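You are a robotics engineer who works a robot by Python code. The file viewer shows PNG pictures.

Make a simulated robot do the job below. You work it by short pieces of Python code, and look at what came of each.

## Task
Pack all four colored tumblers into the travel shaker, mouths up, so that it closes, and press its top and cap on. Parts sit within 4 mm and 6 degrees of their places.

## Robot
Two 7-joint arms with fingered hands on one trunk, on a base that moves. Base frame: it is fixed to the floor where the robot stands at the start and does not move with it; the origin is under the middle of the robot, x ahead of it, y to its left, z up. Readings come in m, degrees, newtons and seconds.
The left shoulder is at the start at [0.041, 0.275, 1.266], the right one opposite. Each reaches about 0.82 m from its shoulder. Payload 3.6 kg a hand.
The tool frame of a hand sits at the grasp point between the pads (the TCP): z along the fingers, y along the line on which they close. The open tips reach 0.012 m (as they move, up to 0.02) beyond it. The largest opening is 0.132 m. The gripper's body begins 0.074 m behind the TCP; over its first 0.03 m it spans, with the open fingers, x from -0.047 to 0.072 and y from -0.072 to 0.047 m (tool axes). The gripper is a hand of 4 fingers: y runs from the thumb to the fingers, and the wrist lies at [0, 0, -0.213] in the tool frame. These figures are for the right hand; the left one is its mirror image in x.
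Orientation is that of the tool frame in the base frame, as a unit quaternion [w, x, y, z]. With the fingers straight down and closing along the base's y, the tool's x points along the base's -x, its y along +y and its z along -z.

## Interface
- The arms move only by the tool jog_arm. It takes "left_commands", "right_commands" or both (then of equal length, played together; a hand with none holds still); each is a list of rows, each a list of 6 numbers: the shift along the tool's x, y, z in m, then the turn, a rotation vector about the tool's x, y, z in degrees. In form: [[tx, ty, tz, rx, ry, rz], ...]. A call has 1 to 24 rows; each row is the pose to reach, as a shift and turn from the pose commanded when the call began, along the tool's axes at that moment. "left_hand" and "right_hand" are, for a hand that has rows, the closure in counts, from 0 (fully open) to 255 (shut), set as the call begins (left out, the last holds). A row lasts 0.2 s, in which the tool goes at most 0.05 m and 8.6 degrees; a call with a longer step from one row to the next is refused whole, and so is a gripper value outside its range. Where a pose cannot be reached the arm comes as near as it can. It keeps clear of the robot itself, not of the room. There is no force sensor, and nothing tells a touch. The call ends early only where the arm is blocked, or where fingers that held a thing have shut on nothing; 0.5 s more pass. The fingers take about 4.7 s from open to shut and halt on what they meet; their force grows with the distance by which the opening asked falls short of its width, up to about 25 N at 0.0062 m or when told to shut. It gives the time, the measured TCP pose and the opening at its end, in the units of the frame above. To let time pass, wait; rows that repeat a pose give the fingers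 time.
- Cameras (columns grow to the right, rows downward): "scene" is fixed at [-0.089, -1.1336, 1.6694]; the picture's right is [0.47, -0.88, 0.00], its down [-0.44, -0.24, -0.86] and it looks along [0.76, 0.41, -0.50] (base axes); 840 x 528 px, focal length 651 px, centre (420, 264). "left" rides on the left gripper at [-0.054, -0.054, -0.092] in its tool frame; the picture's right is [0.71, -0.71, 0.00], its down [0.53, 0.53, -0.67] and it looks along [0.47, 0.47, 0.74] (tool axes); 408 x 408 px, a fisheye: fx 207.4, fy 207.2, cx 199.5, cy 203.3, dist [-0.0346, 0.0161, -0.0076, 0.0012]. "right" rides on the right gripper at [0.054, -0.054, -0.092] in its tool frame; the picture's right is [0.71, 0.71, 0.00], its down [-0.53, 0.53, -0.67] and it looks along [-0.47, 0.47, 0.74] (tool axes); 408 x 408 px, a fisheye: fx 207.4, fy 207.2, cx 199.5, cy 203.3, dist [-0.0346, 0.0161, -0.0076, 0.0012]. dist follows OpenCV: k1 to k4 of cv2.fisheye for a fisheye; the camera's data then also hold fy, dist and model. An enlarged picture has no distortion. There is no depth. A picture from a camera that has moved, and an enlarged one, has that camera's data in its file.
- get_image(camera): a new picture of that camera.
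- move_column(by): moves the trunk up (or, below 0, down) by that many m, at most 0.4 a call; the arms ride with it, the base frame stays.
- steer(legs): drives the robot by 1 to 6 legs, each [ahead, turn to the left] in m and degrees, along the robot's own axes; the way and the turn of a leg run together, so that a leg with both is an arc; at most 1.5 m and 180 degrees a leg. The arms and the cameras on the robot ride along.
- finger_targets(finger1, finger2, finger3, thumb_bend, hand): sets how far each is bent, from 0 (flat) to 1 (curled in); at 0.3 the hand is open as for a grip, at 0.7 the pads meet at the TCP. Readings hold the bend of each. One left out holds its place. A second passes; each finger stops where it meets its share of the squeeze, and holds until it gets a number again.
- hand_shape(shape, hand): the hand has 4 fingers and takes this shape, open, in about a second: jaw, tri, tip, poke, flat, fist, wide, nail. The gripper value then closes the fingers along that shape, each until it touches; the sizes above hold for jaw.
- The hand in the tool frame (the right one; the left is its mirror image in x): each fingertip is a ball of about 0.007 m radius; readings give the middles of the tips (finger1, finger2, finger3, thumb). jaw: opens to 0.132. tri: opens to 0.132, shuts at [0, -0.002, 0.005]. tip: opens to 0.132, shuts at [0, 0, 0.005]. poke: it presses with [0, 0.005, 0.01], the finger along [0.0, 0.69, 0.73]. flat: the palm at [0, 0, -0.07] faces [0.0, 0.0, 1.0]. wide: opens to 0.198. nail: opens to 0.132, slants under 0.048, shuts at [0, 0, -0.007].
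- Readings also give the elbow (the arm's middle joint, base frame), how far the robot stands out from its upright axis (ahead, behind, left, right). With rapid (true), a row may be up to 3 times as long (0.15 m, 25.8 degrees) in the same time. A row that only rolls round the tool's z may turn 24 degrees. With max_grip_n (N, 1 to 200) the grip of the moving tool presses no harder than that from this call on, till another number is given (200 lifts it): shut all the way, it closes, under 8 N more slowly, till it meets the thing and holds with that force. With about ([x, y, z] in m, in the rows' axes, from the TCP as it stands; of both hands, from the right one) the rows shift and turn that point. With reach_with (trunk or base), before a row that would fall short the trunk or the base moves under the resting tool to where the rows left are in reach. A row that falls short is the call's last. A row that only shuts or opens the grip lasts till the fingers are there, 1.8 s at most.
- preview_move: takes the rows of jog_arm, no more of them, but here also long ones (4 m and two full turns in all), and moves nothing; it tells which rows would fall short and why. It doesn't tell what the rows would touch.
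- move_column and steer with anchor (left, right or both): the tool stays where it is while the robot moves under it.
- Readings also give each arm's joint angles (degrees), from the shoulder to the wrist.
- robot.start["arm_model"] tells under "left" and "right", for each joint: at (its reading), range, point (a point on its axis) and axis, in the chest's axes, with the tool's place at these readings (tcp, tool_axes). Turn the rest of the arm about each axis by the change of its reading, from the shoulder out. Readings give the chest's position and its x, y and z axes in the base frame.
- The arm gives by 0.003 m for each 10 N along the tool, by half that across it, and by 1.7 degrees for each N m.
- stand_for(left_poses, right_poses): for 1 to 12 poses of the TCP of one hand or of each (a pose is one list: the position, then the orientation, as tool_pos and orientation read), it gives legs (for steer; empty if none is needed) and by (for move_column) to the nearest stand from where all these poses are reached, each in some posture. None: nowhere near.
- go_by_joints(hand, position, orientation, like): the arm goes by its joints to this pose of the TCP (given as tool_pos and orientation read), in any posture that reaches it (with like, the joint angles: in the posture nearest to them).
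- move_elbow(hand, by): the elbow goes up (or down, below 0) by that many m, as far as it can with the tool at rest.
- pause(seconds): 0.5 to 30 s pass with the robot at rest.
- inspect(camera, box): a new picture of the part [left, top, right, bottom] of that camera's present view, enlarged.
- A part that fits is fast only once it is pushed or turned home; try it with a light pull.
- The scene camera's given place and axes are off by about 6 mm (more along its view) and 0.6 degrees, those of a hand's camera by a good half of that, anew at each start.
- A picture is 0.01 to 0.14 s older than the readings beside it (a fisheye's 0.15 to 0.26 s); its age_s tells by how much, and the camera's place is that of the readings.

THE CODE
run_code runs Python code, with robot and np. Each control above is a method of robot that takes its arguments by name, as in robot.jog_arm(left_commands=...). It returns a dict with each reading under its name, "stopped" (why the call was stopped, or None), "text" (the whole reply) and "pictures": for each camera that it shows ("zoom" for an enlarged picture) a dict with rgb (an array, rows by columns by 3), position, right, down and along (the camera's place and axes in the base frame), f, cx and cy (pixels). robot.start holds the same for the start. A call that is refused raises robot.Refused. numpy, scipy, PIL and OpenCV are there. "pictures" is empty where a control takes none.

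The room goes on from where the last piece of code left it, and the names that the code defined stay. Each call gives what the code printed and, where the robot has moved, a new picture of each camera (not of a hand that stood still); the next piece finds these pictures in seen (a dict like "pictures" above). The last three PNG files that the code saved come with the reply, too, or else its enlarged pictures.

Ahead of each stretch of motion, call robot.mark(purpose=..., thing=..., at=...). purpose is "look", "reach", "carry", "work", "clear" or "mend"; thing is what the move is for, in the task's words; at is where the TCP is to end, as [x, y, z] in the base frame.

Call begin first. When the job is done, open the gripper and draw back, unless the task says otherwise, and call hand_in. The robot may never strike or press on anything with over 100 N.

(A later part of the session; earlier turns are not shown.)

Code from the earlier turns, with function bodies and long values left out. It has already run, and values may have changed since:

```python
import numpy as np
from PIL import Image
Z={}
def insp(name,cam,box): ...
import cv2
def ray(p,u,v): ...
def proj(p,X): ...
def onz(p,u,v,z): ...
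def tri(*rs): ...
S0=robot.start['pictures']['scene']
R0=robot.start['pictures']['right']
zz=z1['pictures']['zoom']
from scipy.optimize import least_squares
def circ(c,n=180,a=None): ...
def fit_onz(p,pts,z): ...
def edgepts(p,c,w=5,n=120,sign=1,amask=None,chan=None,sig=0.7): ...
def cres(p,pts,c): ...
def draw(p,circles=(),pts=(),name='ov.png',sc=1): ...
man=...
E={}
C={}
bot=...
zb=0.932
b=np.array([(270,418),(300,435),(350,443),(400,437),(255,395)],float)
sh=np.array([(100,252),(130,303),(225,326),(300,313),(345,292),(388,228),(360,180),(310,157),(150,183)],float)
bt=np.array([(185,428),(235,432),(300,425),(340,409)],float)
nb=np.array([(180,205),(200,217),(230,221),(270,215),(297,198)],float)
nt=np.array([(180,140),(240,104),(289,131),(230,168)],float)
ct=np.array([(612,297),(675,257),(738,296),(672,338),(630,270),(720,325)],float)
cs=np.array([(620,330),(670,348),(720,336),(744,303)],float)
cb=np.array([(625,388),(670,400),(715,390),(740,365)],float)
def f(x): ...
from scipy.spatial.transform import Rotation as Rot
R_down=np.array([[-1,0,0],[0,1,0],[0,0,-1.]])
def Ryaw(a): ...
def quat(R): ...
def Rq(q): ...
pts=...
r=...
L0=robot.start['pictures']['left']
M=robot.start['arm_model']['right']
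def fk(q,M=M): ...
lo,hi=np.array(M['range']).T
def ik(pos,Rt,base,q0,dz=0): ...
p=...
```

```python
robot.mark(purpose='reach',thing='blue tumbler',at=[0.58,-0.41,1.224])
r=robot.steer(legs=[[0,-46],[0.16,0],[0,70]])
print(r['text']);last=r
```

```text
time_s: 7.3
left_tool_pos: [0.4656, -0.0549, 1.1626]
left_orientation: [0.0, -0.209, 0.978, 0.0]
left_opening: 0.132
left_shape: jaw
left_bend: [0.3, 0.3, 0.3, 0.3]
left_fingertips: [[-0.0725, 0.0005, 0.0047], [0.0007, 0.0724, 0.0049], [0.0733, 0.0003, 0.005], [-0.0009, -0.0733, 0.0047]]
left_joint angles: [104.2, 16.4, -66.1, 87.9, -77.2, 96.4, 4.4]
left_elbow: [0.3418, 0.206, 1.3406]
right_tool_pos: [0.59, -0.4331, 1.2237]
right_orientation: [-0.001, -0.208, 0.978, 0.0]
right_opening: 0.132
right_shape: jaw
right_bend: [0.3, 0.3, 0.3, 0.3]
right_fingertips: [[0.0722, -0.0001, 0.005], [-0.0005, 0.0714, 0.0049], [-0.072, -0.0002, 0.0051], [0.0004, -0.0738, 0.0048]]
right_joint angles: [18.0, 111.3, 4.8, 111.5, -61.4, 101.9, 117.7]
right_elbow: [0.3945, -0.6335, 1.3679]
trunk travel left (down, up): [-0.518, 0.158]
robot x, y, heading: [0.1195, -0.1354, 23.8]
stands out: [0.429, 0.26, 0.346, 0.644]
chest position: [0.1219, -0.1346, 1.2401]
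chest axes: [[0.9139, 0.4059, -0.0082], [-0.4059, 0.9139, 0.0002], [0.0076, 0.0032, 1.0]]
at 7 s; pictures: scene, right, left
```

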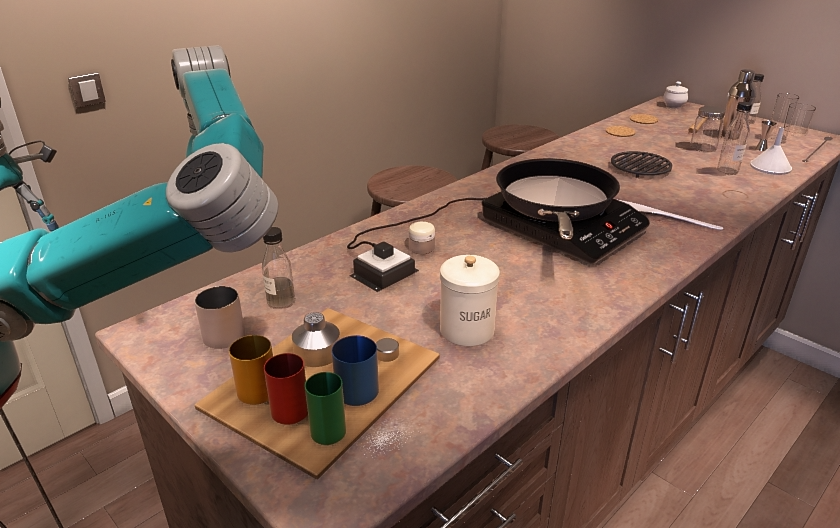

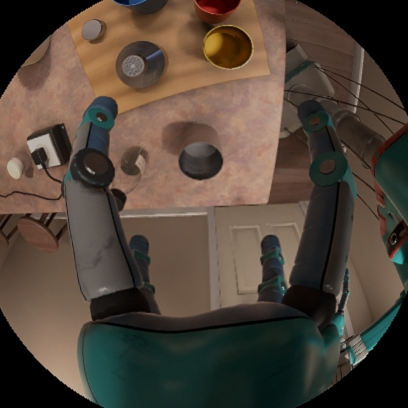

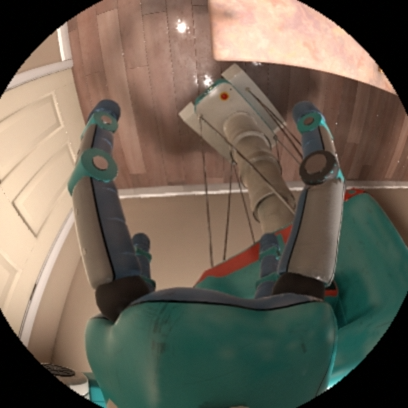

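```python
POSE={}
def insp(name,cam,box,save=True):
    r=robot.inspect(camera=cam,box=[float(b) for b in box])
    p=r['pictures']['zoom']; Z[name]=p; p['cam']=cam
    p['tcp']=np.array(last['right_tool_pos']);p['q']=np.array(last['right_orientation'])
    if save: Image.fromarray(p['rgb']).resize((p['rgb'].shape[1]*(2 if cam!='scene' else 1),p['rgb'].shape[0]*(2 if cam!='scene' else 1)),Image.LANCZOS).save(name+'.png')
    return p
for k in ('r_cups','r_shaker','r_green'):
    Z[k]['cam']='right';Z[k]['tcp']=np.array(robot.start['right_tool_pos']);Z[k]['q']=np.array(robot.start['right_orientation'])
for k in ('s_cups','s_shaker','s_top'): Z[k]['cam']='scene'
R1=seen['right']
insp('r1_cap','right',[65,5,120,60],False)
insp('r1_shaker','right',[165,115,235,185])
insp('r1_top','right',[107,30,177,100])
insp('r1_yellow','right',[195,12,263,80]);
print({a:b for a,b in Z['r1_yellow'].items() if a!='rgb'})
```

```text
{'position': array([ 0.5619, -0.5037,  1.317 ]), 'right': array([-9.337e-01,  3.582e-01, -3.000e-04]), 'down': array([0.2667, 0.6957, 0.667 ]), 'along': array([ 0.239 ,  0.6226, -0.745 ]), 'f': 521.2, 'cx': 85.2, 'cy': 765.7, 'age_s': 0.204, 'cam': 'right', 'tcp': array([ 0.59  , -0.4331,  1.2237]), 'q': array([-0.001, -0.208,  0.978,  0.   ])}
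at 7 s; pictures: r1_shaker.png, r1_top.png, r1_yellow.png
```

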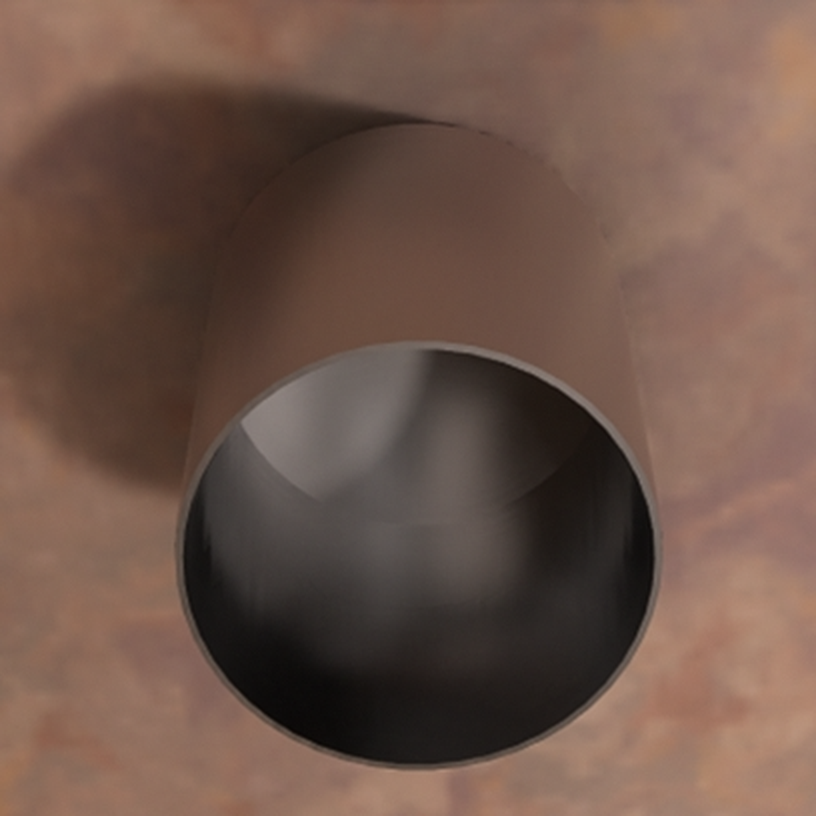

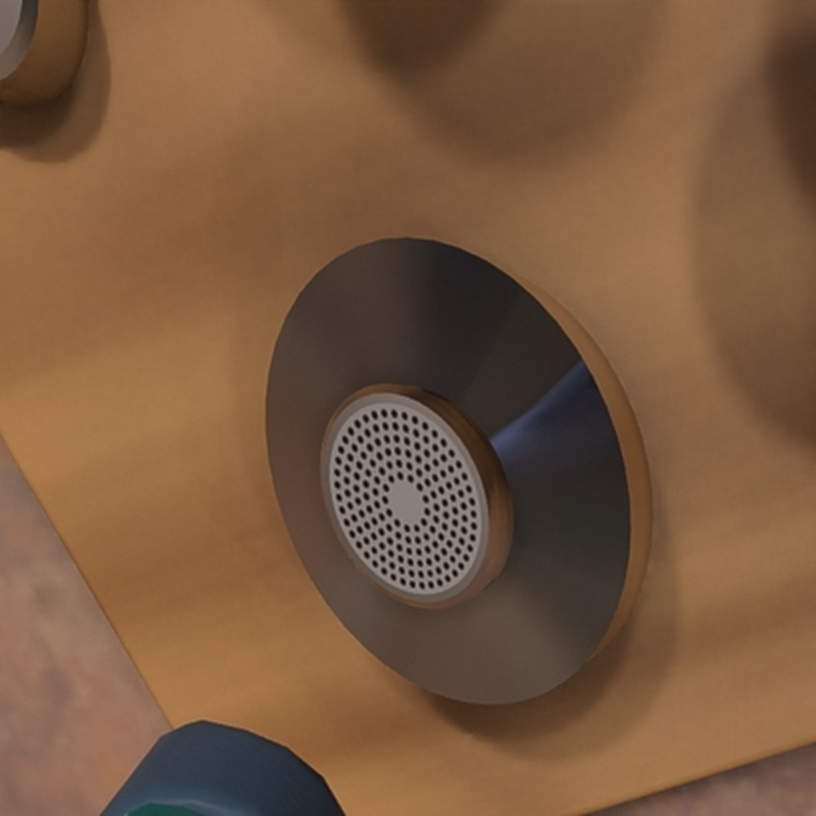

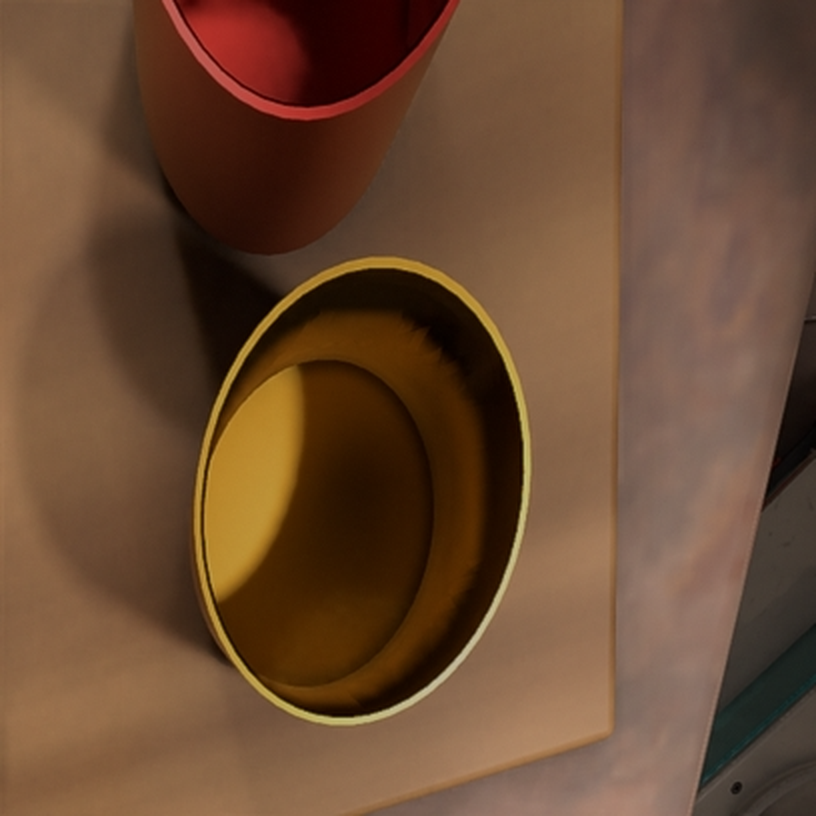

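```python
OBS=[]  # (picture name, circle name, pts)
lg=lambda im:np.log(im.max(2)+10)
def addobs(pn,cn,init=None,z=None,sign=1,ws=(6,3),amask=None,chan=lg,store=True,c0=None):
    p=Z[pn]
    z=C[cn][2] if z is None else z
    c=fit_onz(p,init,z)[0] if init is not None else (c0 if c0 is not None else fit_onz(p,proj(corr(p),circ(C[cn],12)),z)[0])
    for w in ws:
        e=edgepts(p,c,w=w,sign=sign,amask=amask,chan=chan);c,sd=fit_onz(p,e,z)
    rr=cres(p,e,c);e=e[abs(rr)<1.0]
    print(pn,cn,c.round(4),len(e),np.std(rr[abs(rr)<1]).round(2))
    if store:
        OBS[:]=[o for o in OBS if not(o[0]==pn and o[1]==cn)];OBS.append((pn,cn,e))
    return c,e
CAL={'right':np.zeros(6),'scene':np.zeros(6)}
def corr(p,cal=None,extra=None):
    x=(cal or CAL)[p['cam']].copy()
    if extra is not None:x=x+extra
    Rm=np.c_[p['right'],p['down'],p['along']]
    q=dict(p);q['position']=p['position']+Rm@x[:3];Rn=Rm@Rot.from_rotvec(x[3:]).as_matrix()
    q['right'],q['down'],q['along']=Rn.T;return q
def planeres(p,pts,c):
    d=((pts[:,0]-p['cx'])/p['f'])[:,None]*p['right']+((pts[:,1]-p['cy'])/p['f'])[:,None]*p['down']+p['along']
    X=p['position']+d*((c[2]-p['position'][2])/d[:,2])[:,None]
    return np.hypot(X[:,0]-c[0],X[:,1]-c[1])-c[3]
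def bundle():
    names=sorted({o[1] for o in OBS});poses=sorted({tuple(Z[o[0]]['position']) for o in OBS if Z[o[0]]['cam']=='right'})
    x0=np.r_[CAL['right'],CAL['scene'],np.concatenate([C[n] for n in names]),np.zeros(6*len(poses))]
    k=12+4*len(names)
    def f(x):
        cal={'right':x[:6],'scene':x[6:12]}
        res=[x[:3]/0.003,x[3:6]/0.006,x[6:9]/0.006,x[9:12]/0.01,x[k:]/np.tile([.0003]*3+[.0012]*3,len(poses))]
        for pn,cn,e in OBS:
            p=Z[pn];ex=None
            if p['cam']=='right':
                j=poses.index(tuple(p['position']));ex=x[k+6*j:k+6*j+6]
            i=names.index(cn)
            res.append(planeres(corr(p,cal,ex),e,x[12+4*i:16+4*i])/0.0004)
        return np.concatenate(res)
    r=least_squares(f,x0,x_scale=0.001)
    CAL['right']=r.x[:6];CAL['scene']=r.x[6:12]
    sd=np.sqrt(np.diag(np.linalg.inv(r.jac.T@r.jac)))
    print('cal',(r.x[:12]*1000).round(1),'sd',(sd[:6]*1000).round(1))
    for i,n in enumerate(names):
        C[n]=r.x[12+4*i:16+4*i];print(n,C[n].round(4),(sd[12+4*i:16+4*i]*1000).round(1))
    print('pose res',(r.x[k:].reshape(-1,6)*1000).round(1).tolist())
for k in man: addobs('s_cups',k,ws=(3,2))
addobs('s_shaker','shaker',ws=(3,2))
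h=lambda L:np.array(L,float)/2
addobs('r1_shaker','shaker',h([(184,560),(420,349),(654,560),(420,764)]),ws=(3,2))
addobs('r1_yellow','yellow',h([(204,530),(385,268),(524,460),(345,716)]),ws=(3,2))
addobs('r_shaker','shaker',h([(293,470),(400,409),(551,510),(470,569)]),ws=(3,2),amask=lambda u,v:not(u<222 and v>232))
addobs('r_green','green',h([(272,385),(320,347),(463,480),(420,516)]),ws=(3,2))
addobs('r_green','blue',h([(256,595),(310,558),(464,680),(420,716)]),ws=(3,2))
C['strainer']=np.array([0.655,-0.521,1.0087,0.016]);C['shoulder']=np.array([0.655,-0.521,0.972,0.0429]);C['captop']=np.array([0.7098,-0.6373,0.9547,0.0192])
addobs('s_top','strainer',[(180,140),(240,105),(289,131),(230,168)],sign=-1,ws=(2,1.5))
addobs('r1_top','strainer',h([(330,470),(385,404),(482,520),(430,595)]),sign=-1,ws=(2,1.5))
sat=lambda im:(im[...,0]-im[...,2])/(im.sum(2)+10)
addobs('r1_top','shoulder',h([(266,420),(405,238),(631,530),(500,704)]),chan=sat,ws=(3,2))
addobs('s_top','shoulder',sh,chan=sat,ws=(3,2),amask=lambda u,v:not(168<u<305 and v<200) and not(u>345 and v>255))
addobs('s_top','captop',ct,sign=0,ws=(2,2))
bundle()
draw(corr(Z['r1_cap']),[C['captop']],name='a.png',sc=2)
draw(corr(Z['s_top']),[C['captop'],C['shoulder'],C['strainer'],C['blue']],[o[2] for o in OBS if o[0]=='s_top'],name='b.png',sc=2)
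```

```text
s_cups yellow [ 0.5196 -0.4956  1.0254  0.0323] 120 0.26
s_cups red [ 0.5067 -0.5748  1.0281  0.0293] 120 0.29
s_cups green [ 0.4979 -0.6557  1.0308  0.0263] 115 0.29
s_cups blue [ 0.5994 -0.6432  1.0226  0.036 ] 84 0.41
s_shaker shaker [ 0.6227 -0.3231  1.0085  0.0382] 120 0.45
r1_shaker shaker [ 0.6244 -0.333   1.0085  0.0378] 108 0.25
r1_yellow yellow [ 0.522  -0.5016  1.0254  0.0319] 120 0.19
r_shaker shaker [ 0.6219 -0.3307  1.0085  0.0378] 82 0.15
r_green green [ 0.4961 -0.6586  1.0308  0.0263] 110 0.4
r_green blue [ 0.5956 -0.6475  1.0226  0.0351] 105 0.28
s_top strainer [ 0.6547 -0.5211  1.0087  0.016 ] 120 0.29
r1_top strainer [ 0.6554 -0.5282  1.0087  0.0157] 120 0.14
r1_top shoulder [ 0.6554 -0.528   0.972   0.0418] 120 0.53
s_top shoulder [ 0.6543 -0.5218  0.972   0.0425] 72 0.48
s_top captop [ 0.7098 -0.6367  0.9547  0.0197] 59 0.54
cal [-1.3  1.1  2.5 -1.  -4.   1.  -2.5 -5.6  0.8 -9.3  9.9 10.7] sd [2.1 2.4 2.4 1.3 2.1 2.3]
blue [ 0.6015 -0.6493  1.0195  0.0356] [2.4 2.6 3.  0.1]
captop [-0.0868 -1.1296  1.6737  0.    ] [44.5 27.2 39.9  1. ]
green [ 0.5005 -0.6599  1.0283  0.0264] [2.3 2.6 3.  0.1]
red [-0.0872 -1.1298  1.674   0.    ] [35.7 32.7 38.1  1.8]
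shaker [ 0.6285 -0.3301  1.0056  0.038 ] [1.9 1.9 3.  0.1]
shoulder [ 0.6598 -0.5267  0.9663  0.0424] [2.3 2.4 3.  0.1]
strainer [ 0.6596 -0.5269  1.004   0.0159] [2.3 2.4 3.  0.1]
yellow [ 0.5248 -0.4995  1.022   0.0322] [2.1 2.2 2.9 0.1]
pose res [[-0.1, -0.1, 0.1, 0.1, 0.3, 0.4], [0.1, 0.1, -0.0, -0.2, -0.4, -0.4]]
at 7 s; pictures: a.png, b.png
```

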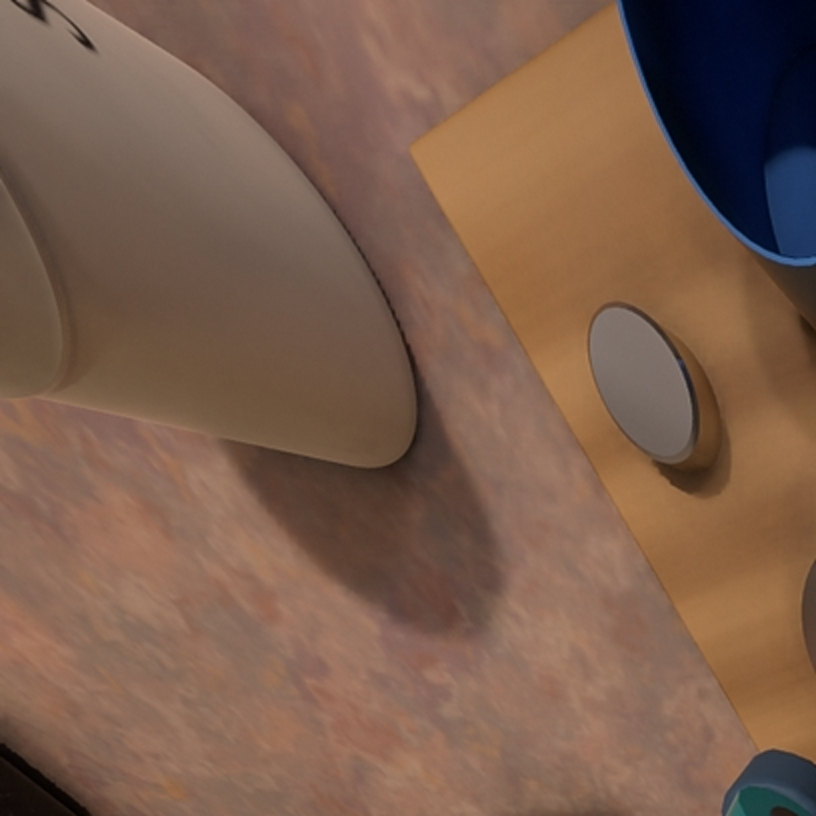

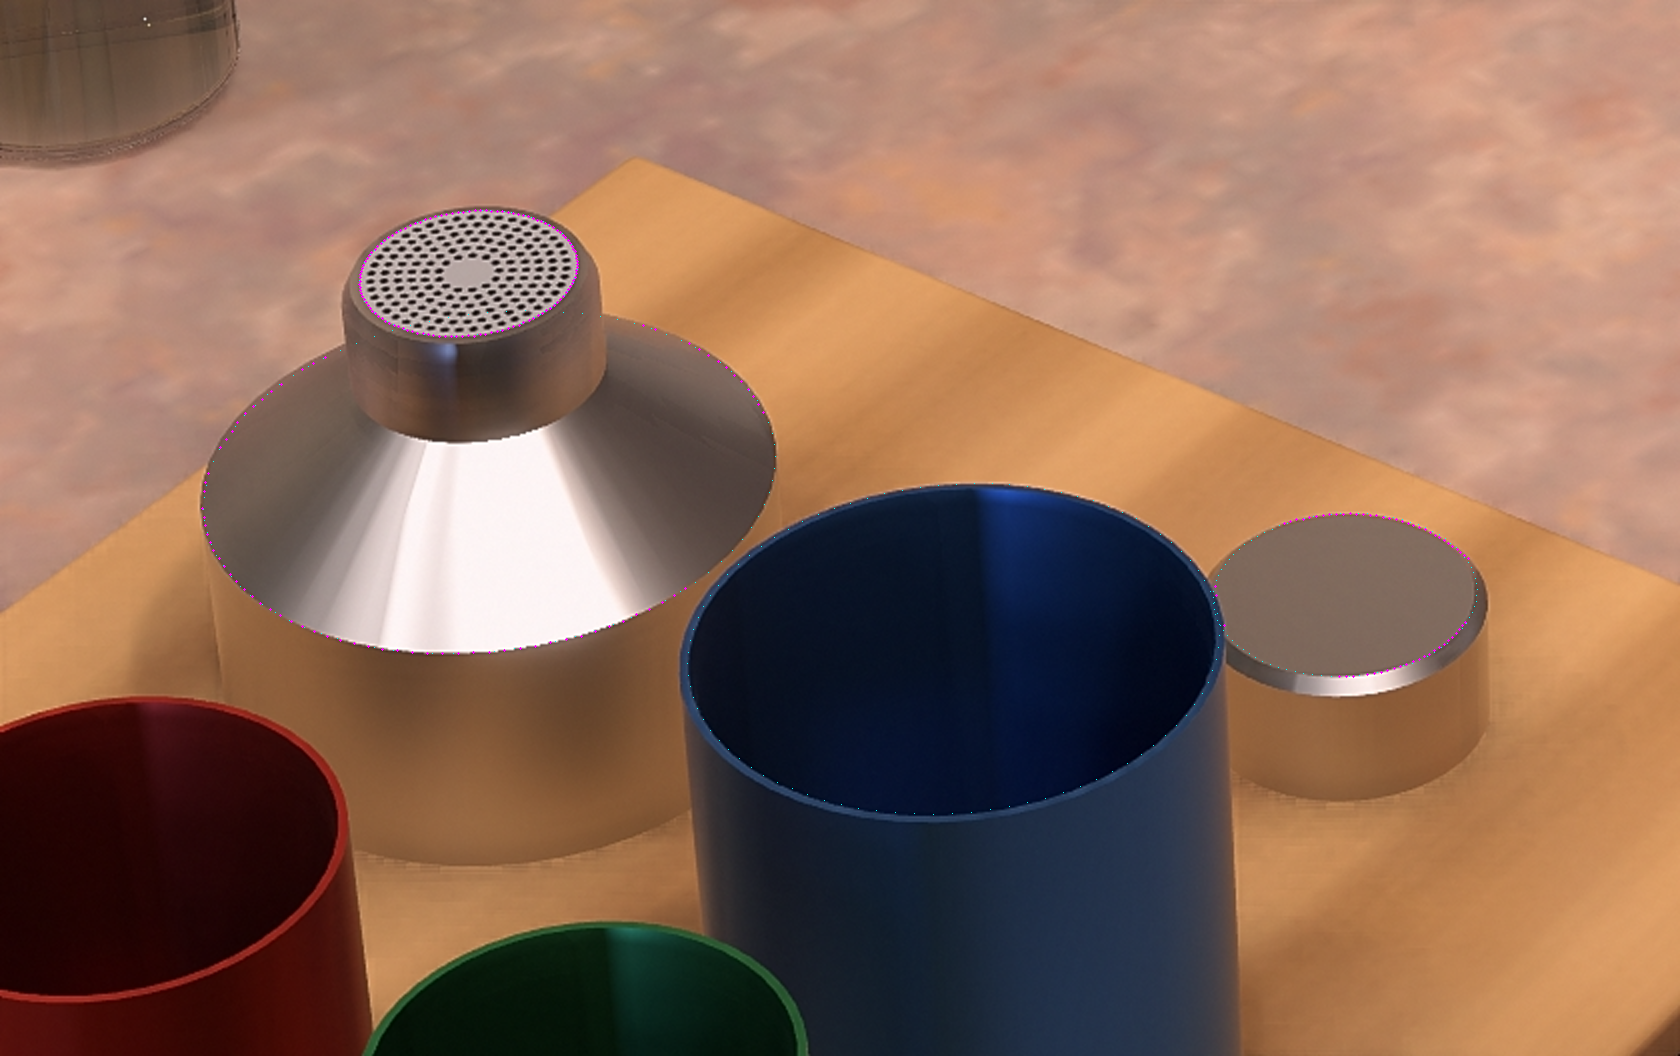

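```python
def planeres(p,pts,c):
    d=((pts[:,0]-p['cx'])/p['f'])[:,None]*p['right']+((pts[:,1]-p['cy'])/p['f'])[:,None]*p['down']+p['along']
    X=p['position']+d*((c[2]-p['position'][2])/d[:,2])[:,None]
    hz=abs(p['position'][2]-c[2])
    ref=0.65 if p['cam']=='scene' else 0.25
    return (np.hypot(X[:,0]-c[0],X[:,1]-c[1])-c[3])*ref/hz
C['red']=np.array([0.5105,-0.579,1.025,0.0293]);C['captop']=np.array([0.713,-0.644,0.95,0.0192])
addobs('r1_cap','captop',h([(591,345),(618,306),(693,420),(668,458)]),sign=-1,ws=(2,1.5),chan=lambda im:im[...,2])
addobs('r1_yellow','red',h([(178,8),(230,76),(305,106),(380,80),(440,10)]),ws=(2,1.5))
bundle()
def plan(way,R1=None,v=0.035,n=None,start=None,R0=None,smooth=0.03):
    p0=np.array(last['right_tool_pos']) if start is None else np.array(start)
    R0=Rq(last['right_orientation']) if R0 is None else R0
    R1=R0 if R1 is None else R1
    W=np.vstack([p0]+[np.array(w,float) for w in way])
    # round the corners
    P=[W[0]]
    for i in range(1,len(W)-1):
        a,b,c=W[i-1:i+2];la,lc=np.linalg.norm(a-b),np.linalg.norm(c-b)
        A=b+(a-b)/la*min(smooth,la/2);B=b+(c-b)/lc*min(smooth*2,lc/2) if abs((c-b)[2])<0.7*lc else b+(c-b)/lc*min(smooth,lc/2)
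        for t in np.linspace(0,1,12):P.append((1-t)**2*A+2*t*(1-t)*b+t*t*B)
    P.append(W[-1]);P=np.array(P);s=np.r_[0,np.cumsum(np.linalg.norm(np.diff(P,axis=0),axis=1))]
    rv=Rot.from_matrix(R0.T@R1).as_rotvec(degrees=True)
    if n is None:n=int(min(24,max(2,np.ceil(1.35*s[-1]/v),np.ceil(1.35*np.linalg.norm(rv)/7))))
    t=(np.arange(n)+.5)/n;vel=np.minimum(1,np.minimum(t,1-t)/0.25);u=np.cumsum(vel)/vel.sum()
    rows=[]
    for ui in u:
        q=np.array([np.interp(ui*s[-1],s,P[:,k]) for k in range(3)])
        rows.append([float(x) for x in np.r_[R0.T@(q-p0),rv*ui]])
    return rows
def show(r):
    R=Rq(r['right_orientation'])
    print('t',r['time_s'],'stopped',r['stopped'],'pos',r['right_tool_pos'],'rot',Rot.from_matrix(R@R_down.T).as_euler('ZYX',degrees=True).round(2),'open',r['right_opening'])
    print(' tips',r['right_fingertips'],'bend',r['right_bend']);print(' q',r['right_joint angles'],'elbow',r['right_elbow'],'chest',r['chest position'])
    extra=[l for l in r['text'].split('\n') if not l.startswith(('time_s','left_','right_','trunk travel','robot x','stands out','chest'))]
    if extra:print(extra)
def jog(rows,hand=None,**kw):
    global last
    if hand is not None:kw['right_hand']=int(hand)
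    last=robot.jog_arm(right_commands=rows,**kw);show(last);return last
cnt=lambda o:int(round(255*(1-o/0.132)))
RY=Ryaw(37)
rows=plan([[C['blue'][0],C['blue'][1]+0.01,1.11],[C['blue'][0],C['blue'][1],1.058]],RY)
print(len(rows),robot.preview_move(right_commands=rows)['text'])
for p in pts: print(p,robot.preview_move(right_commands=plan([p],RY))['text'])
```

```text
r1_cap captop [ 0.71   -0.644   0.95    0.0198] 120 0.19
r1_yellow red [ 0.508  -0.5808  1.025   0.0294] 33 0.15
cal [-2.2  0.2  1.8 -1.1 -4.1  0.8 -0.8 -4.8 -1.2 -8.9  9.9 10.3] sd [2.1 2.4 2.4 1.3 2.1 2.3]
blue [ 0.602  -0.651   1.019   0.0357] [2.4 2.6 3.  0.1]
captop [ 0.7139 -0.6445  0.948   0.0198] [2.6 2.7 3.1 0.1]
green [ 0.5008 -0.6617  1.0277  0.0264] [2.3 2.6 3.  0.1]
red [ 0.5114 -0.5799  1.024   0.0292] [2.2 2.4 2.9 0.1]
shaker [ 0.6291 -0.3312  1.0049  0.0381] [1.9 1.9 3.  0.1]
shoulder [ 0.6605 -0.5282  0.9656  0.0425] [2.3 2.4 3.  0.1]
strainer [ 0.6603 -0.5283  1.0033  0.0159] [2.3 2.4 3.  0.1]
yellow [ 0.5252 -0.5009  1.0213  0.0322] [2.1 2.2 2.9 0.1]
pose res [[-0.1, -0.1, 0.1, 0.1, 0.2, 0.5], [0.0, 0.1, -0.0, -0.2, -0.4, -0.4]]
12 every row is in reach
right fingertips at the last pose, as now bent (base frame): [[0.543, -0.694, 1.054], [0.557, -0.593, 1.055], [0.658, -0.607, 1.055], [0.645, -0.709, 1.055]]
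(0.599, -0.643, 1.015) every row is in reach
right fingertips at the last pose, as now bent (base frame): [[0.54, -0.686, 1.011], [0.554, -0.585, 1.012], [0.655, -0.599, 1.012], [0.642, -0.701, 1.012]]
(0.599, -0.643, 1.15) every row is in reach
right fingertips at the last pose, as now bent (base frame): [[0.54, -0.686, 1.146], [0.554, -0.585, 1.147], [0.655, -0.599, 1.147], [0.641, -0.701, 1.147]]
(0.5195, -0.4957, 1.02) every row is in reach
right fingertips at the last pose, as now bent (base frame): [[0.461, -0.538, 1.016], [0.475, -0.437, 1.016], [0.576, -0.452, 1.017], [0.562, -0.553, 1.017]]
(0.498, -0.656, 1.025) every row is in reach
right fingertips at the last pose, as now bent (base frame): [[0.439, -0.699, 1.021], [0.453, -0.598, 1.021], [0.554, -0.612, 1.022], [0.541, -0.714, 1.021]]
(0.6226, -0.3232, 1.02) every row is in reach
right fingertips at the last pose, as now bent (base frame): [[0.564, -0.366, 1.017], [0.578, -0.265, 1.017], [0.679, -0.279, 1.017], [0.665, -0.381, 1.017]]
(0.6226, -0.3232, 1.16) every row is in reach
right fingertips at the last pose, as now bent (base frame): [[0.564, -0.366, 1.157], [0.578, -0.265, 1.157], [0.679, -0.279, 1.157], [0.665, -0.381, 1.157]]
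(0.655, -0.521, 0.96) every row is in reach
right fingertips at the last pose, as now bent (base frame): [[0.596, -0.564, 0.957], [0.611, -0.463, 0.957], [0.711, -0.477, 0.957], [0.698, -0.579, 0.957]]
(0.71, -0.637, 0.947) every row is in reach
right fingertips at the last pose, as now bent (base frame): [[0.651, -0.68, 0.944], [0.666, -0.579, 0.944], [0.766, -0.593, 0.944], [0.753, -0.695, 0.944]]
(0.71, -0.637, 1.05) every row is in reach
right fingertips at the last pose, as now bent (base frame): [[0.651, -0.68, 1.047], [0.665, -0.579, 1.047], [0.766, -0.593, 1.047], [0.753, -0.695, 1.047]]
at 7 s; pictures: scene
```

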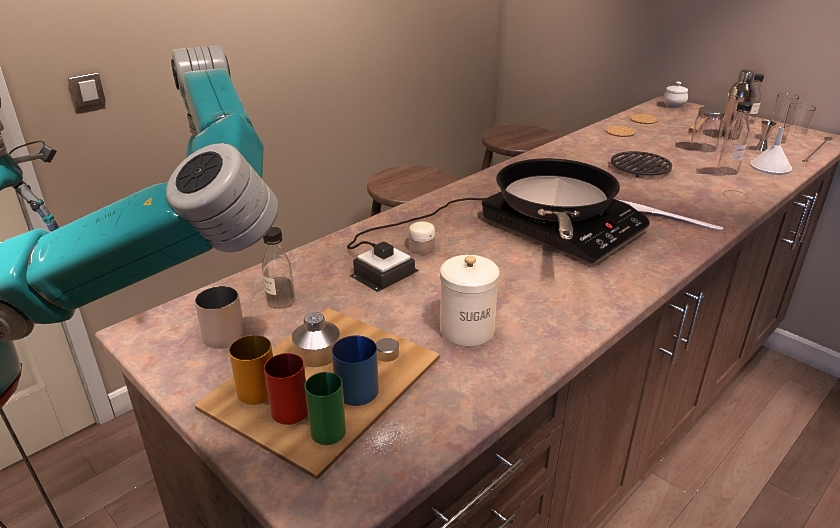

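```python
robot.mark(purpose='reach',thing='blue tumbler',at=[0.602,-0.651,1.015])
jog(rows,cnt(0.096))
def box_for(c,cam='right',m=6,extra=None):
    p=dict(robot.get_image(camera=cam)['pictures'][cam]);p['cam']=cam
    X=circ(c) if extra is None else np.vstack([circ(c)]+[circ(e) for e in extra])
    P=proj(corr(p),X);lo_=P.min(0)-m;hi_=P.max(0)+m
    H,W=p['rgb'].shape[:2]
    return [max(0,int(lo_[0])),max(0,int(lo_[1])),min(W,int(hi_[0])+1),min(H,int(hi_[1])+1)]
insp('r2_blue','right',box_for(C['blue']))
insp('r2_all','right',[70,60,330,300])
insp('s2','scene',[270,230,450,400]);
```

```text
t 10.7 stopped None pos [0.6022, -0.6513, 1.0599] rot [36.83  0.    0.  ] open 0.0912
 tips [[0.0546, 0.0002, 0.0057], [-0.0003, 0.0538, 0.0052], [-0.0543, 0.0004, 0.0052], [0.0002, -0.0553, 0.0046]] bend [0.41, 0.41, 0.41, 0.43]
 q [-42.8, 84.0, 45.9, 95.6, -89.7, 95.1, 67.2] elbow [0.3119, -0.6926, 1.2531] chest [0.1216, -0.1346, 1.2401]
["right joints allow a turn about the tool's z of: [100.0, -230.0]"]
at 11 s; pictures: scene, right, r2_blue.png, r2_all.png, s2.png
```

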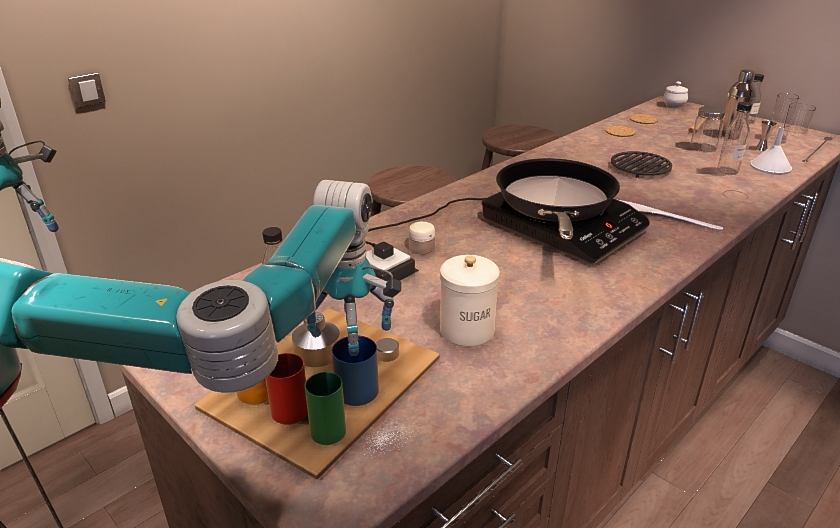

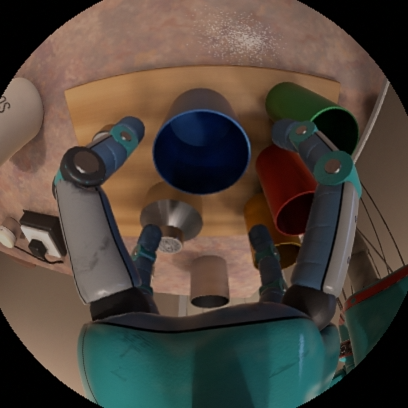

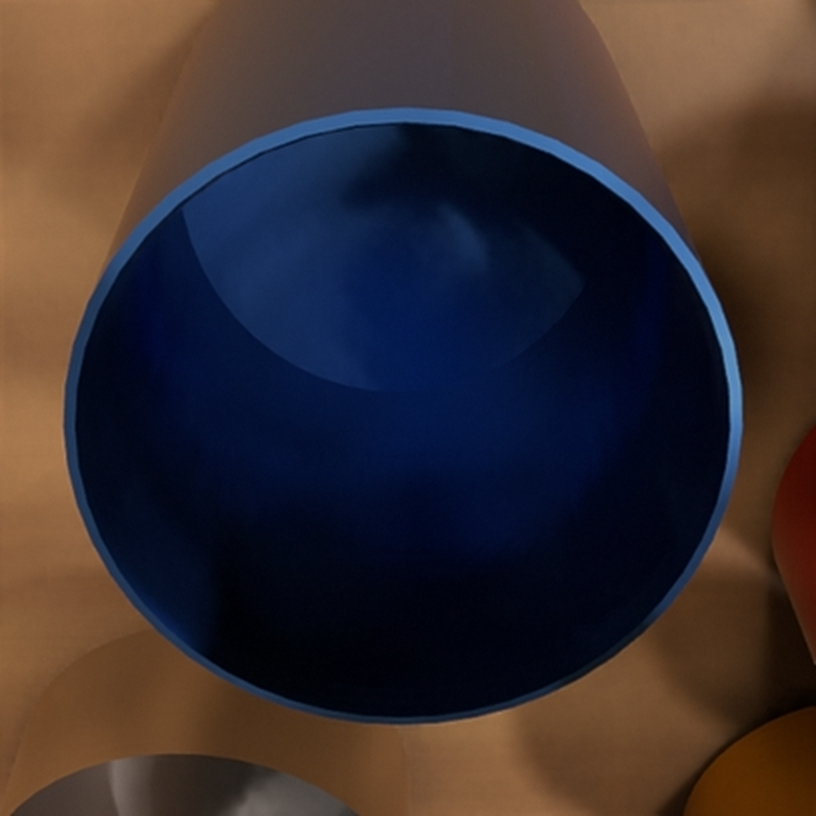

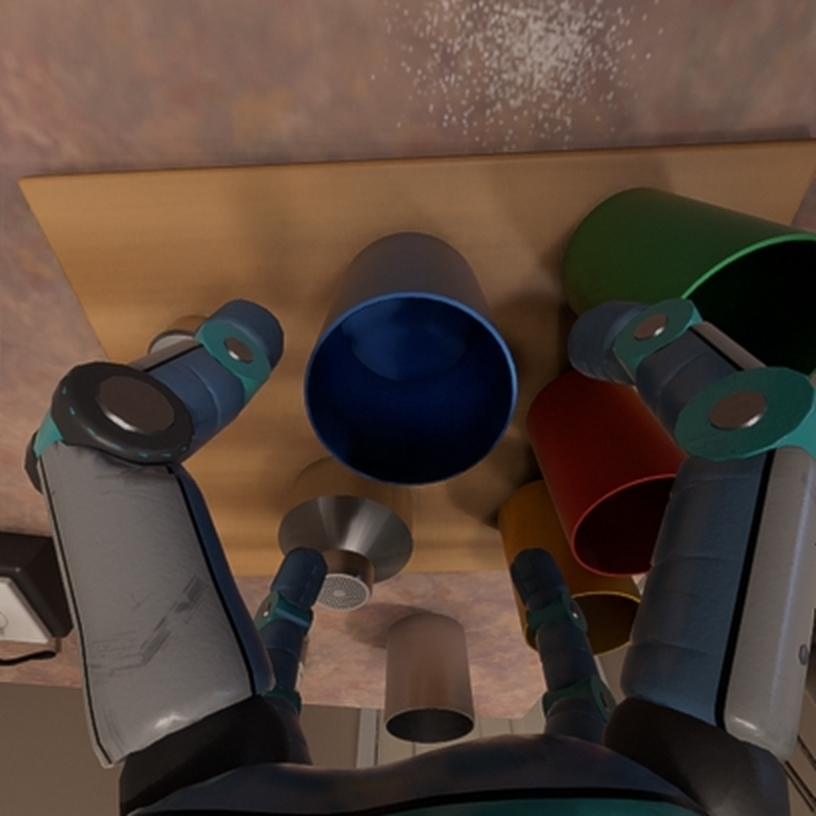

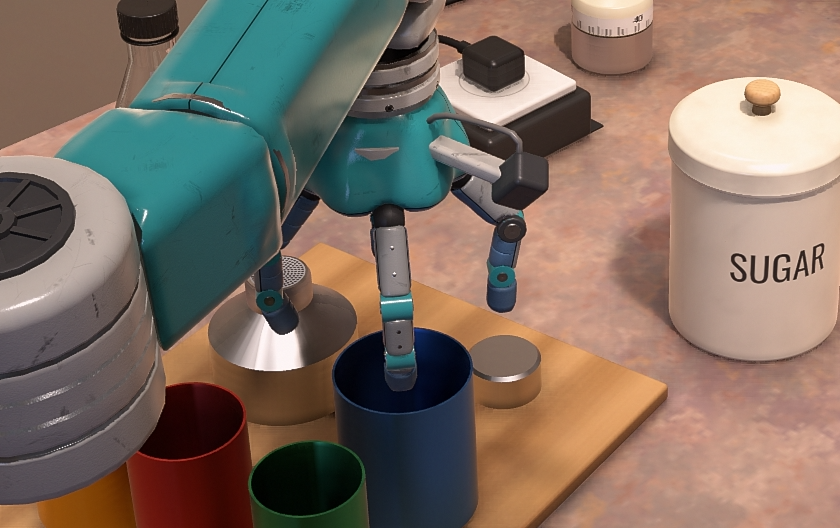

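```python
addobs('r2_blue','blue',h([(76,420),(410,123),(729,410),(400,717)]),ws=(3,2))
insp('r2_shaker','right',box_for(C['shaker'],m=12),False);addobs('r2_shaker','shaker',ws=(6,2))
insp('r2_red','right',box_for(C['red'],m=8),False)
bundle()
def tipsW(r=None):
    r=r or last;return np.array(r['right_tool_pos'])+np.array(r['right_fingertips'])@Rq(r['right_orientation']).T
def drawtips(p,name,sc=2):
    p=corr(p);im=cv2.resize(p['rgb'],None,fx=sc,fy=sc,interpolation=cv2.INTER_CUBIC).copy()
    for T in tipsW():
        d=T-p['position'];d/=np.linalg.norm(d);a=np.cross(d,[0,0,1]);a/=np.linalg.norm(a);b=np.cross(d,a)
        X=[T]+[T+0.007*(np.cos(t)*a+np.sin(t)*b) for t in np.linspace(0,6.28,40)]
        for q in proj(p,np.array(X))*sc: cv2.circle(im,(int(q[0]),int(q[1])),1,(255,255,0),-1)
    Image.fromarray(im).save(name)
insp('s2b','scene',[290,280,420,365],False);insp('r2b','right',[105,100,315,275],False)
drawtips(Z['s2b'],'a.png');drawtips(Z['r2b'],'b.png',3)
```

```text
r2_blue blue [ 0.5993 -0.6524  1.019   0.035 ] 120 0.28
r2_shaker shaker [ 0.6258 -0.335   1.0049  0.0377] 120 0.28
cal [-0.9 -2.2  0.  -1.6 -2.4  0.7  2.4 -2.1 -8.6 -9.4  8.8 12.5] sd [1.3 2.1 2.2 0.9 1.6 1.5]
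blue [ 0.6006 -0.6528  1.0154  0.0358] [1.3 1.2 2.7 0.1]
captop [ 0.7123 -0.6466  0.9445  0.0199] [1.4 1.2 2.8 0.1]
green [ 0.4986 -0.6635  1.0244  0.0266] [1.4 1.2 2.7 0.1]
red [ 0.5087 -0.5817  1.0215  0.0294] [1.4 1.2 2.7 0.1]
shaker [ 0.6272 -0.3313  1.0025  0.0383] [1.1 0.9 2.8 0.1]
shoulder [ 0.6587 -0.5296  0.9625  0.0427] [1.2 1.1 2.8 0.1]
strainer [ 0.6585 -0.5298  1.0005  0.016 ] [1.2 1.1 2.7 0. ]
yellow [ 0.5225 -0.5023  1.0189  0.0324] [1.3 1.1 2.7 0.1]
pose res [[0.0, -0.4, 0.3, 0.9, 0.2, 2.5], [-0.0, 0.1, 0.4, -1.4, -0.8, 1.0], [-0.0, 0.3, -0.7, 0.4, 0.6, -3.5]]
at 11 s; pictures: a.png, b.png
```

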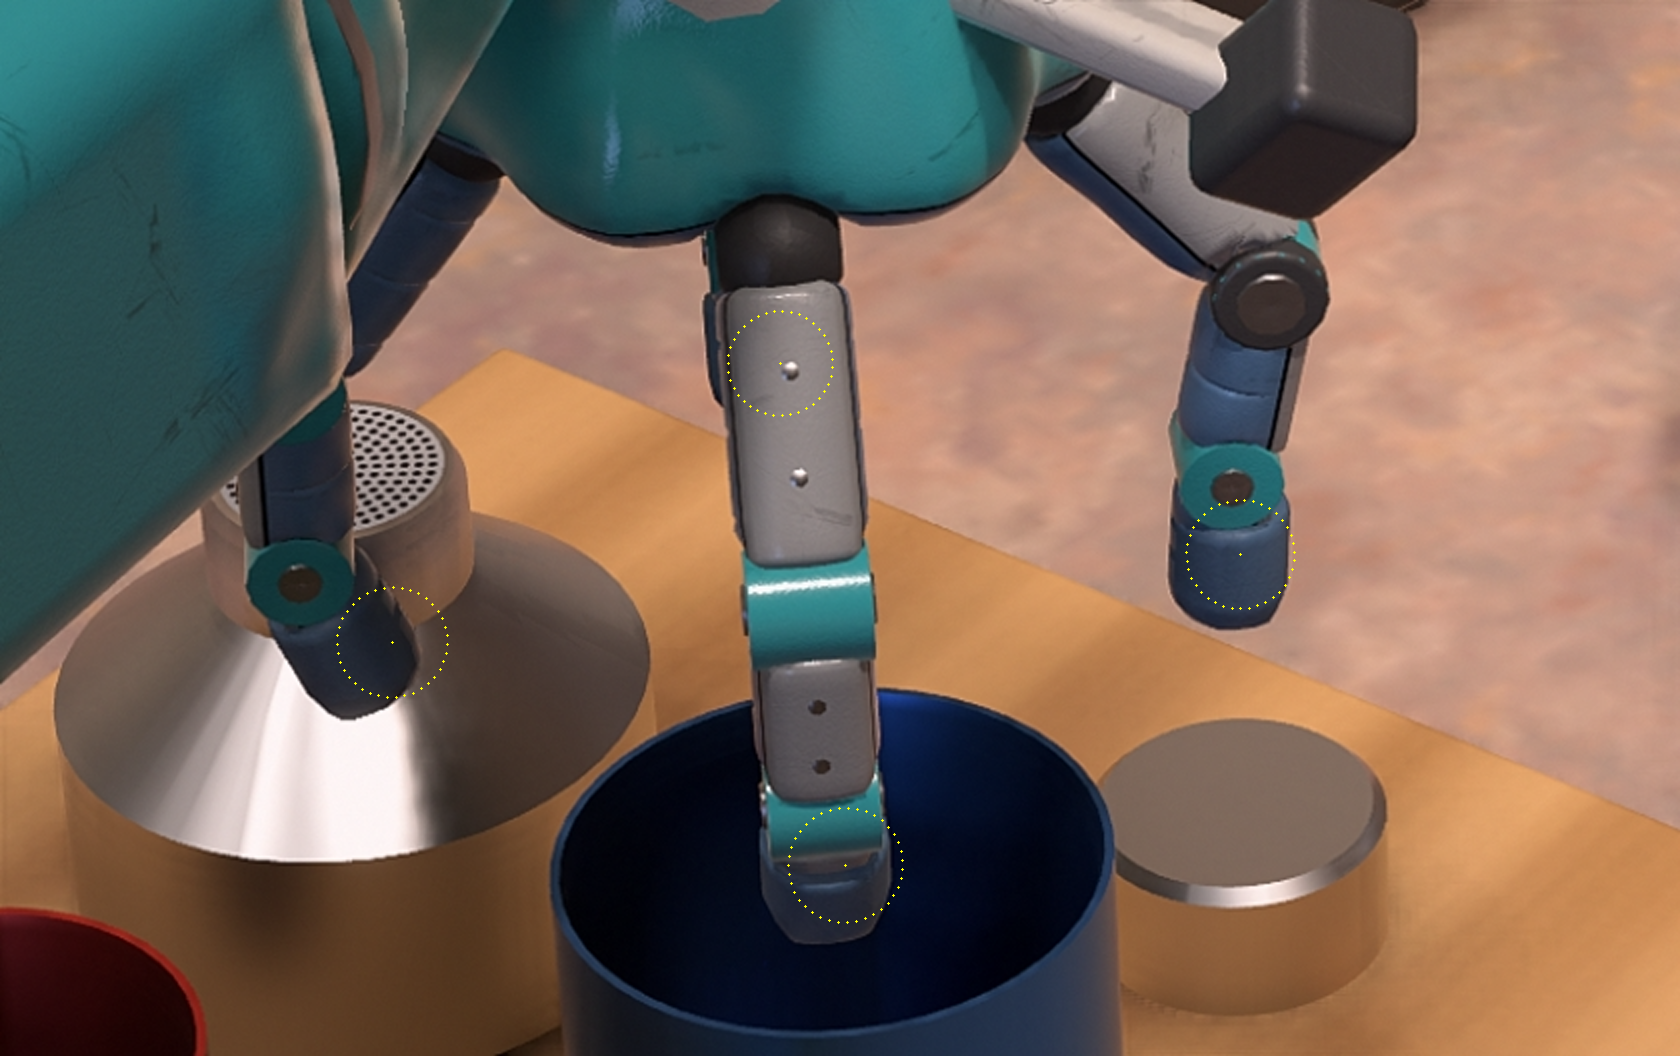

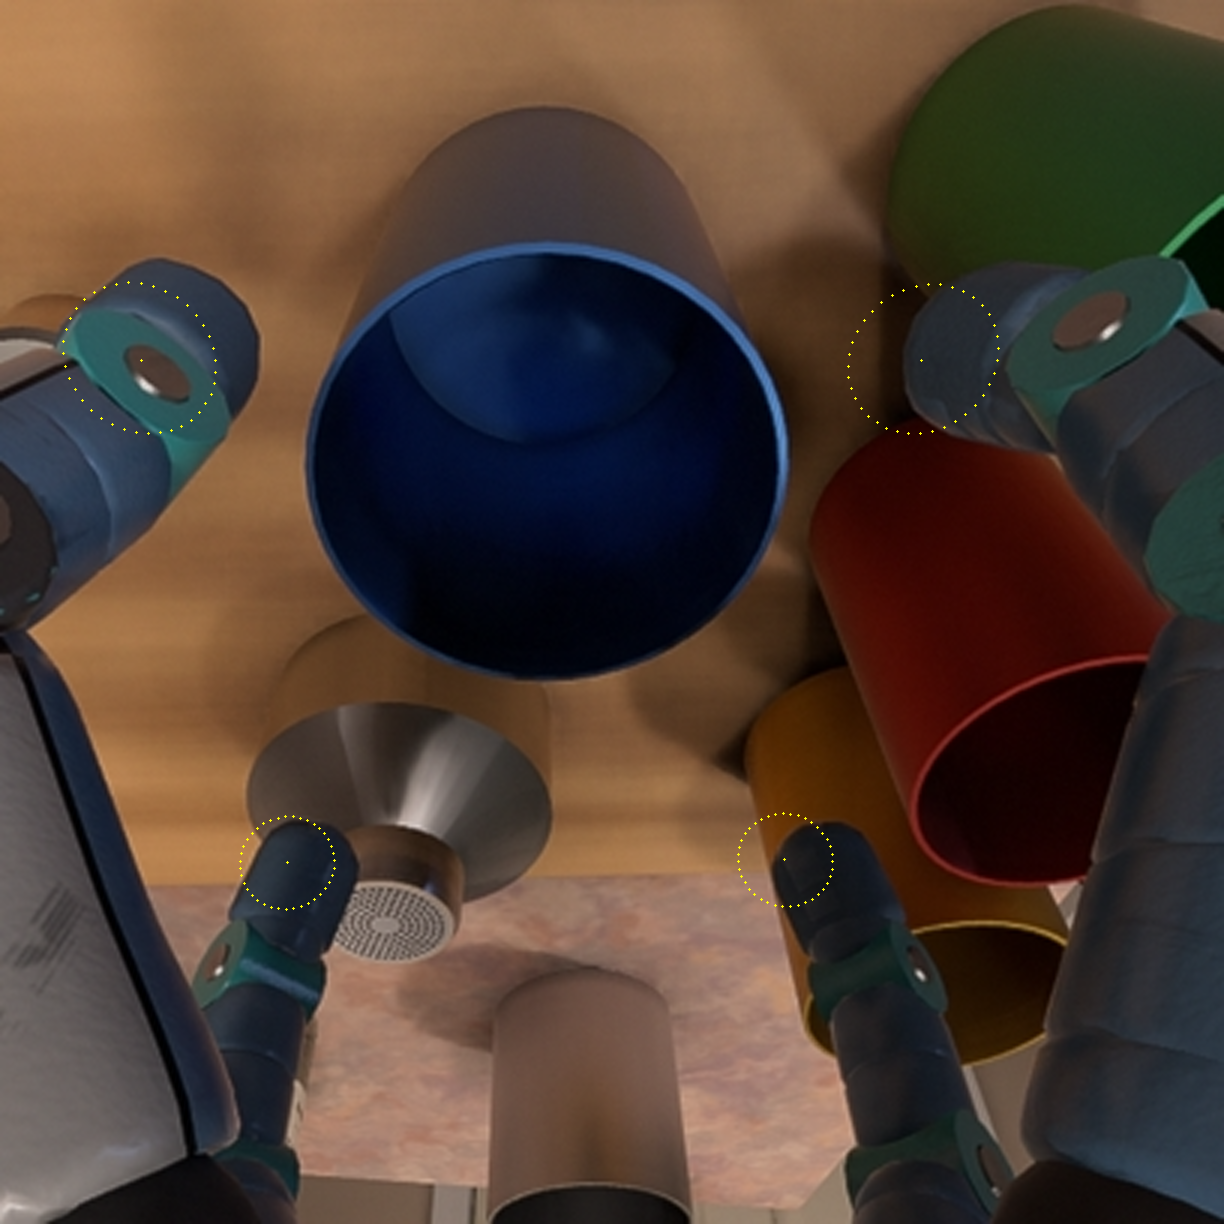

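```python
PTS=[]
T=tipsW()
for X,uv in zip(T,[(978,355),(822,868),(308,868),(183,336)]): PTS.append((Z['r2b'],X,np.array(uv)/3))
for X,uv in zip(T[[0,1,3]],[(826,885),(360,662),(1230,572)]): PTS.append((Z['s2b'],X,np.array(uv)/2))
R0['cam']='right'
for X,uv in zip(tipsW(robot.start),[(933,339),(811,731),(420,728),(313,329)]): PTS.append((R0,X,np.array(uv)/3))
PRES={}
def bundle(verbose=True):
    names=sorted({o[1] for o in OBS});poses=sorted({tuple(Z[o[0]]['position']) for o in OBS if Z[o[0]]['cam']=='right'})
    x0=np.r_[CAL['right'],CAL['scene'],np.concatenate([C[n] for n in names]),np.zeros(6*len(poses))]
    k=12+4*len(names)
    def f(x):
        cal={'right':x[:6],'scene':x[6:12]}
        res=[x[:3]/0.003,x[3:6]/0.006,x[6:9]/0.006,x[9:12]/0.01,x[k:]/np.tile([.0005]*3+[.002]*3,len(poses))]
        for pn,cn,e in OBS:
            p=Z[pn];ex=None
            if p['cam']=='right':
                j=poses.index(tuple(p['position']));ex=x[k+6*j:k+6*j+6]
            i=names.index(cn)
            res.append(planeres(corr(p,cal,ex),e,x[12+4*i:16+4*i])/0.0008)
        for p,X,uv in PTS:
            o,d=ray(corr(p,cal),*uv);res.append(np.cross(X-o,d)/0.001)
        return np.concatenate(res)
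    r=least_squares(f,x0,x_scale=0.001)
    CAL['right']=r.x[:6];CAL['scene']=r.x[6:12]
    sd=np.sqrt(np.diag(np.linalg.inv(r.jac.T@r.jac)))
    print('cal',(r.x[:12]*1000).round(1),'sd',(sd[:6]*1000).round(1))
    for i,n in enumerate(names):
        C[n]=r.x[12+4*i:16+4*i];print(n,C[n].round(4),(sd[12+4*i:16+4*i]*1000).round(1))
    print('pose res',(r.x[k:].reshape(-1,6)*1000).round(1).tolist())
    print('tips res',np.linalg.norm(r.fun[-3*len(PTS):].reshape(-1,3),axis=1).round(1))
bundle()
```

```text
cal [-5.6 -2.5  2.8 -1.1  1.2 -2.6  8.  -2.8 -0.4 -9.3  4.4  9.9] sd [0.4 0.4 0.7 1.5 1.9 1.8]
blue [ 0.6053 -0.6522  1.014   0.0357] [0.6 0.5 0.7 0.1]
captop [ 0.7169 -0.6454  0.9432  0.0199] [0.8 0.7 0.8 0.1]
green [ 0.5036 -0.6635  1.023   0.0265] [0.6 0.5 0.7 0.1]
red [ 0.5135 -0.5817  1.0199  0.0293] [0.6 0.6 0.7 0.1]
shaker [ 0.6305 -0.3313  1.0009  0.0383] [0.8 0.8 0.7 0.1]
shoulder [ 0.6628 -0.5289  0.9611  0.0426] [0.7 0.6 0.8 0.1]
strainer [ 0.6627 -0.5292  0.999   0.016 ] [0.6 0.6 0.7 0.1]
yellow [ 0.527  -0.5024  1.0173  0.0323] [0.6 0.6 0.7 0.1]
pose res [[-0.2, -0.1, 0.4, -0.0, 0.4, 1.8], [0.2, 0.2, 0.4, -1.5, -0.3, 1.3], [-0.3, 0.4, -1.0, -0.1, -0.3, -3.1]]
tips res [0.  0.9 0.3 1.6 0.6 1.8 0.7 0.5 1.6 1.3 0.9]
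at 11 s; pictures: none, as the robot has not moved
```

```python
tgt=[C['blue'][0],C['blue'][1],1.0128]
robot.mark(purpose='reach',thing='blue tumbler',at=[float(x) for x in tgt])
jog(plan([tgt],n=4))
jog([[0]*6],255,max_grip_n=12)
insp('r3_blue','right',box_for(C['blue'],m=25))
insp('s3','scene',[290,310,430,410]);
```

```text
t 11.9 stopped None pos [0.6045, -0.6514, 1.0129] rot [36.83  0.    0.  ] open 0.0912
 tips [[0.0546, 0.0002, 0.0057], [-0.0003, 0.0538, 0.0052], [-0.0543, 0.0004, 0.0052], [0.0002, -0.0553, 0.0046]] bend [0.41, 0.41, 0.41, 0.43]
 q [-40.5, 83.3, 36.5, 95.1, -91.5, 87.9, 67.0] elbow [0.3193, -0.6898, 1.2386] chest [0.1216, -0.1347, 1.2401]
["right joints allow a turn about the tool's z of: [100.0, -230.0]"]
t 13.6 stopped None pos [0.6044, -0.6512, 1.0128] rot [36.83  0.    0.  ] open 0.0689
 tips [[0.041, 0.0003, 0.0053], [-0.0004, 0.0388, 0.0054], [-0.0401, 0.0001, 0.0048], [0.0, -0.042, 0.005]] bend [0.49, 0.5, 0.5, 0.48]
 q [-40.5, 83.3, 36.5, 95.1, -91.5, 87.9, 67.0] elbow [0.3181, -0.6908, 1.2393] chest [0.1217, -0.1346, 1.2401]
["right joints allow a turn about the tool's z of: [100.0, -230.0]"]
at 14 s; pictures: scene, right, r3_blue.png, s3.png
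```

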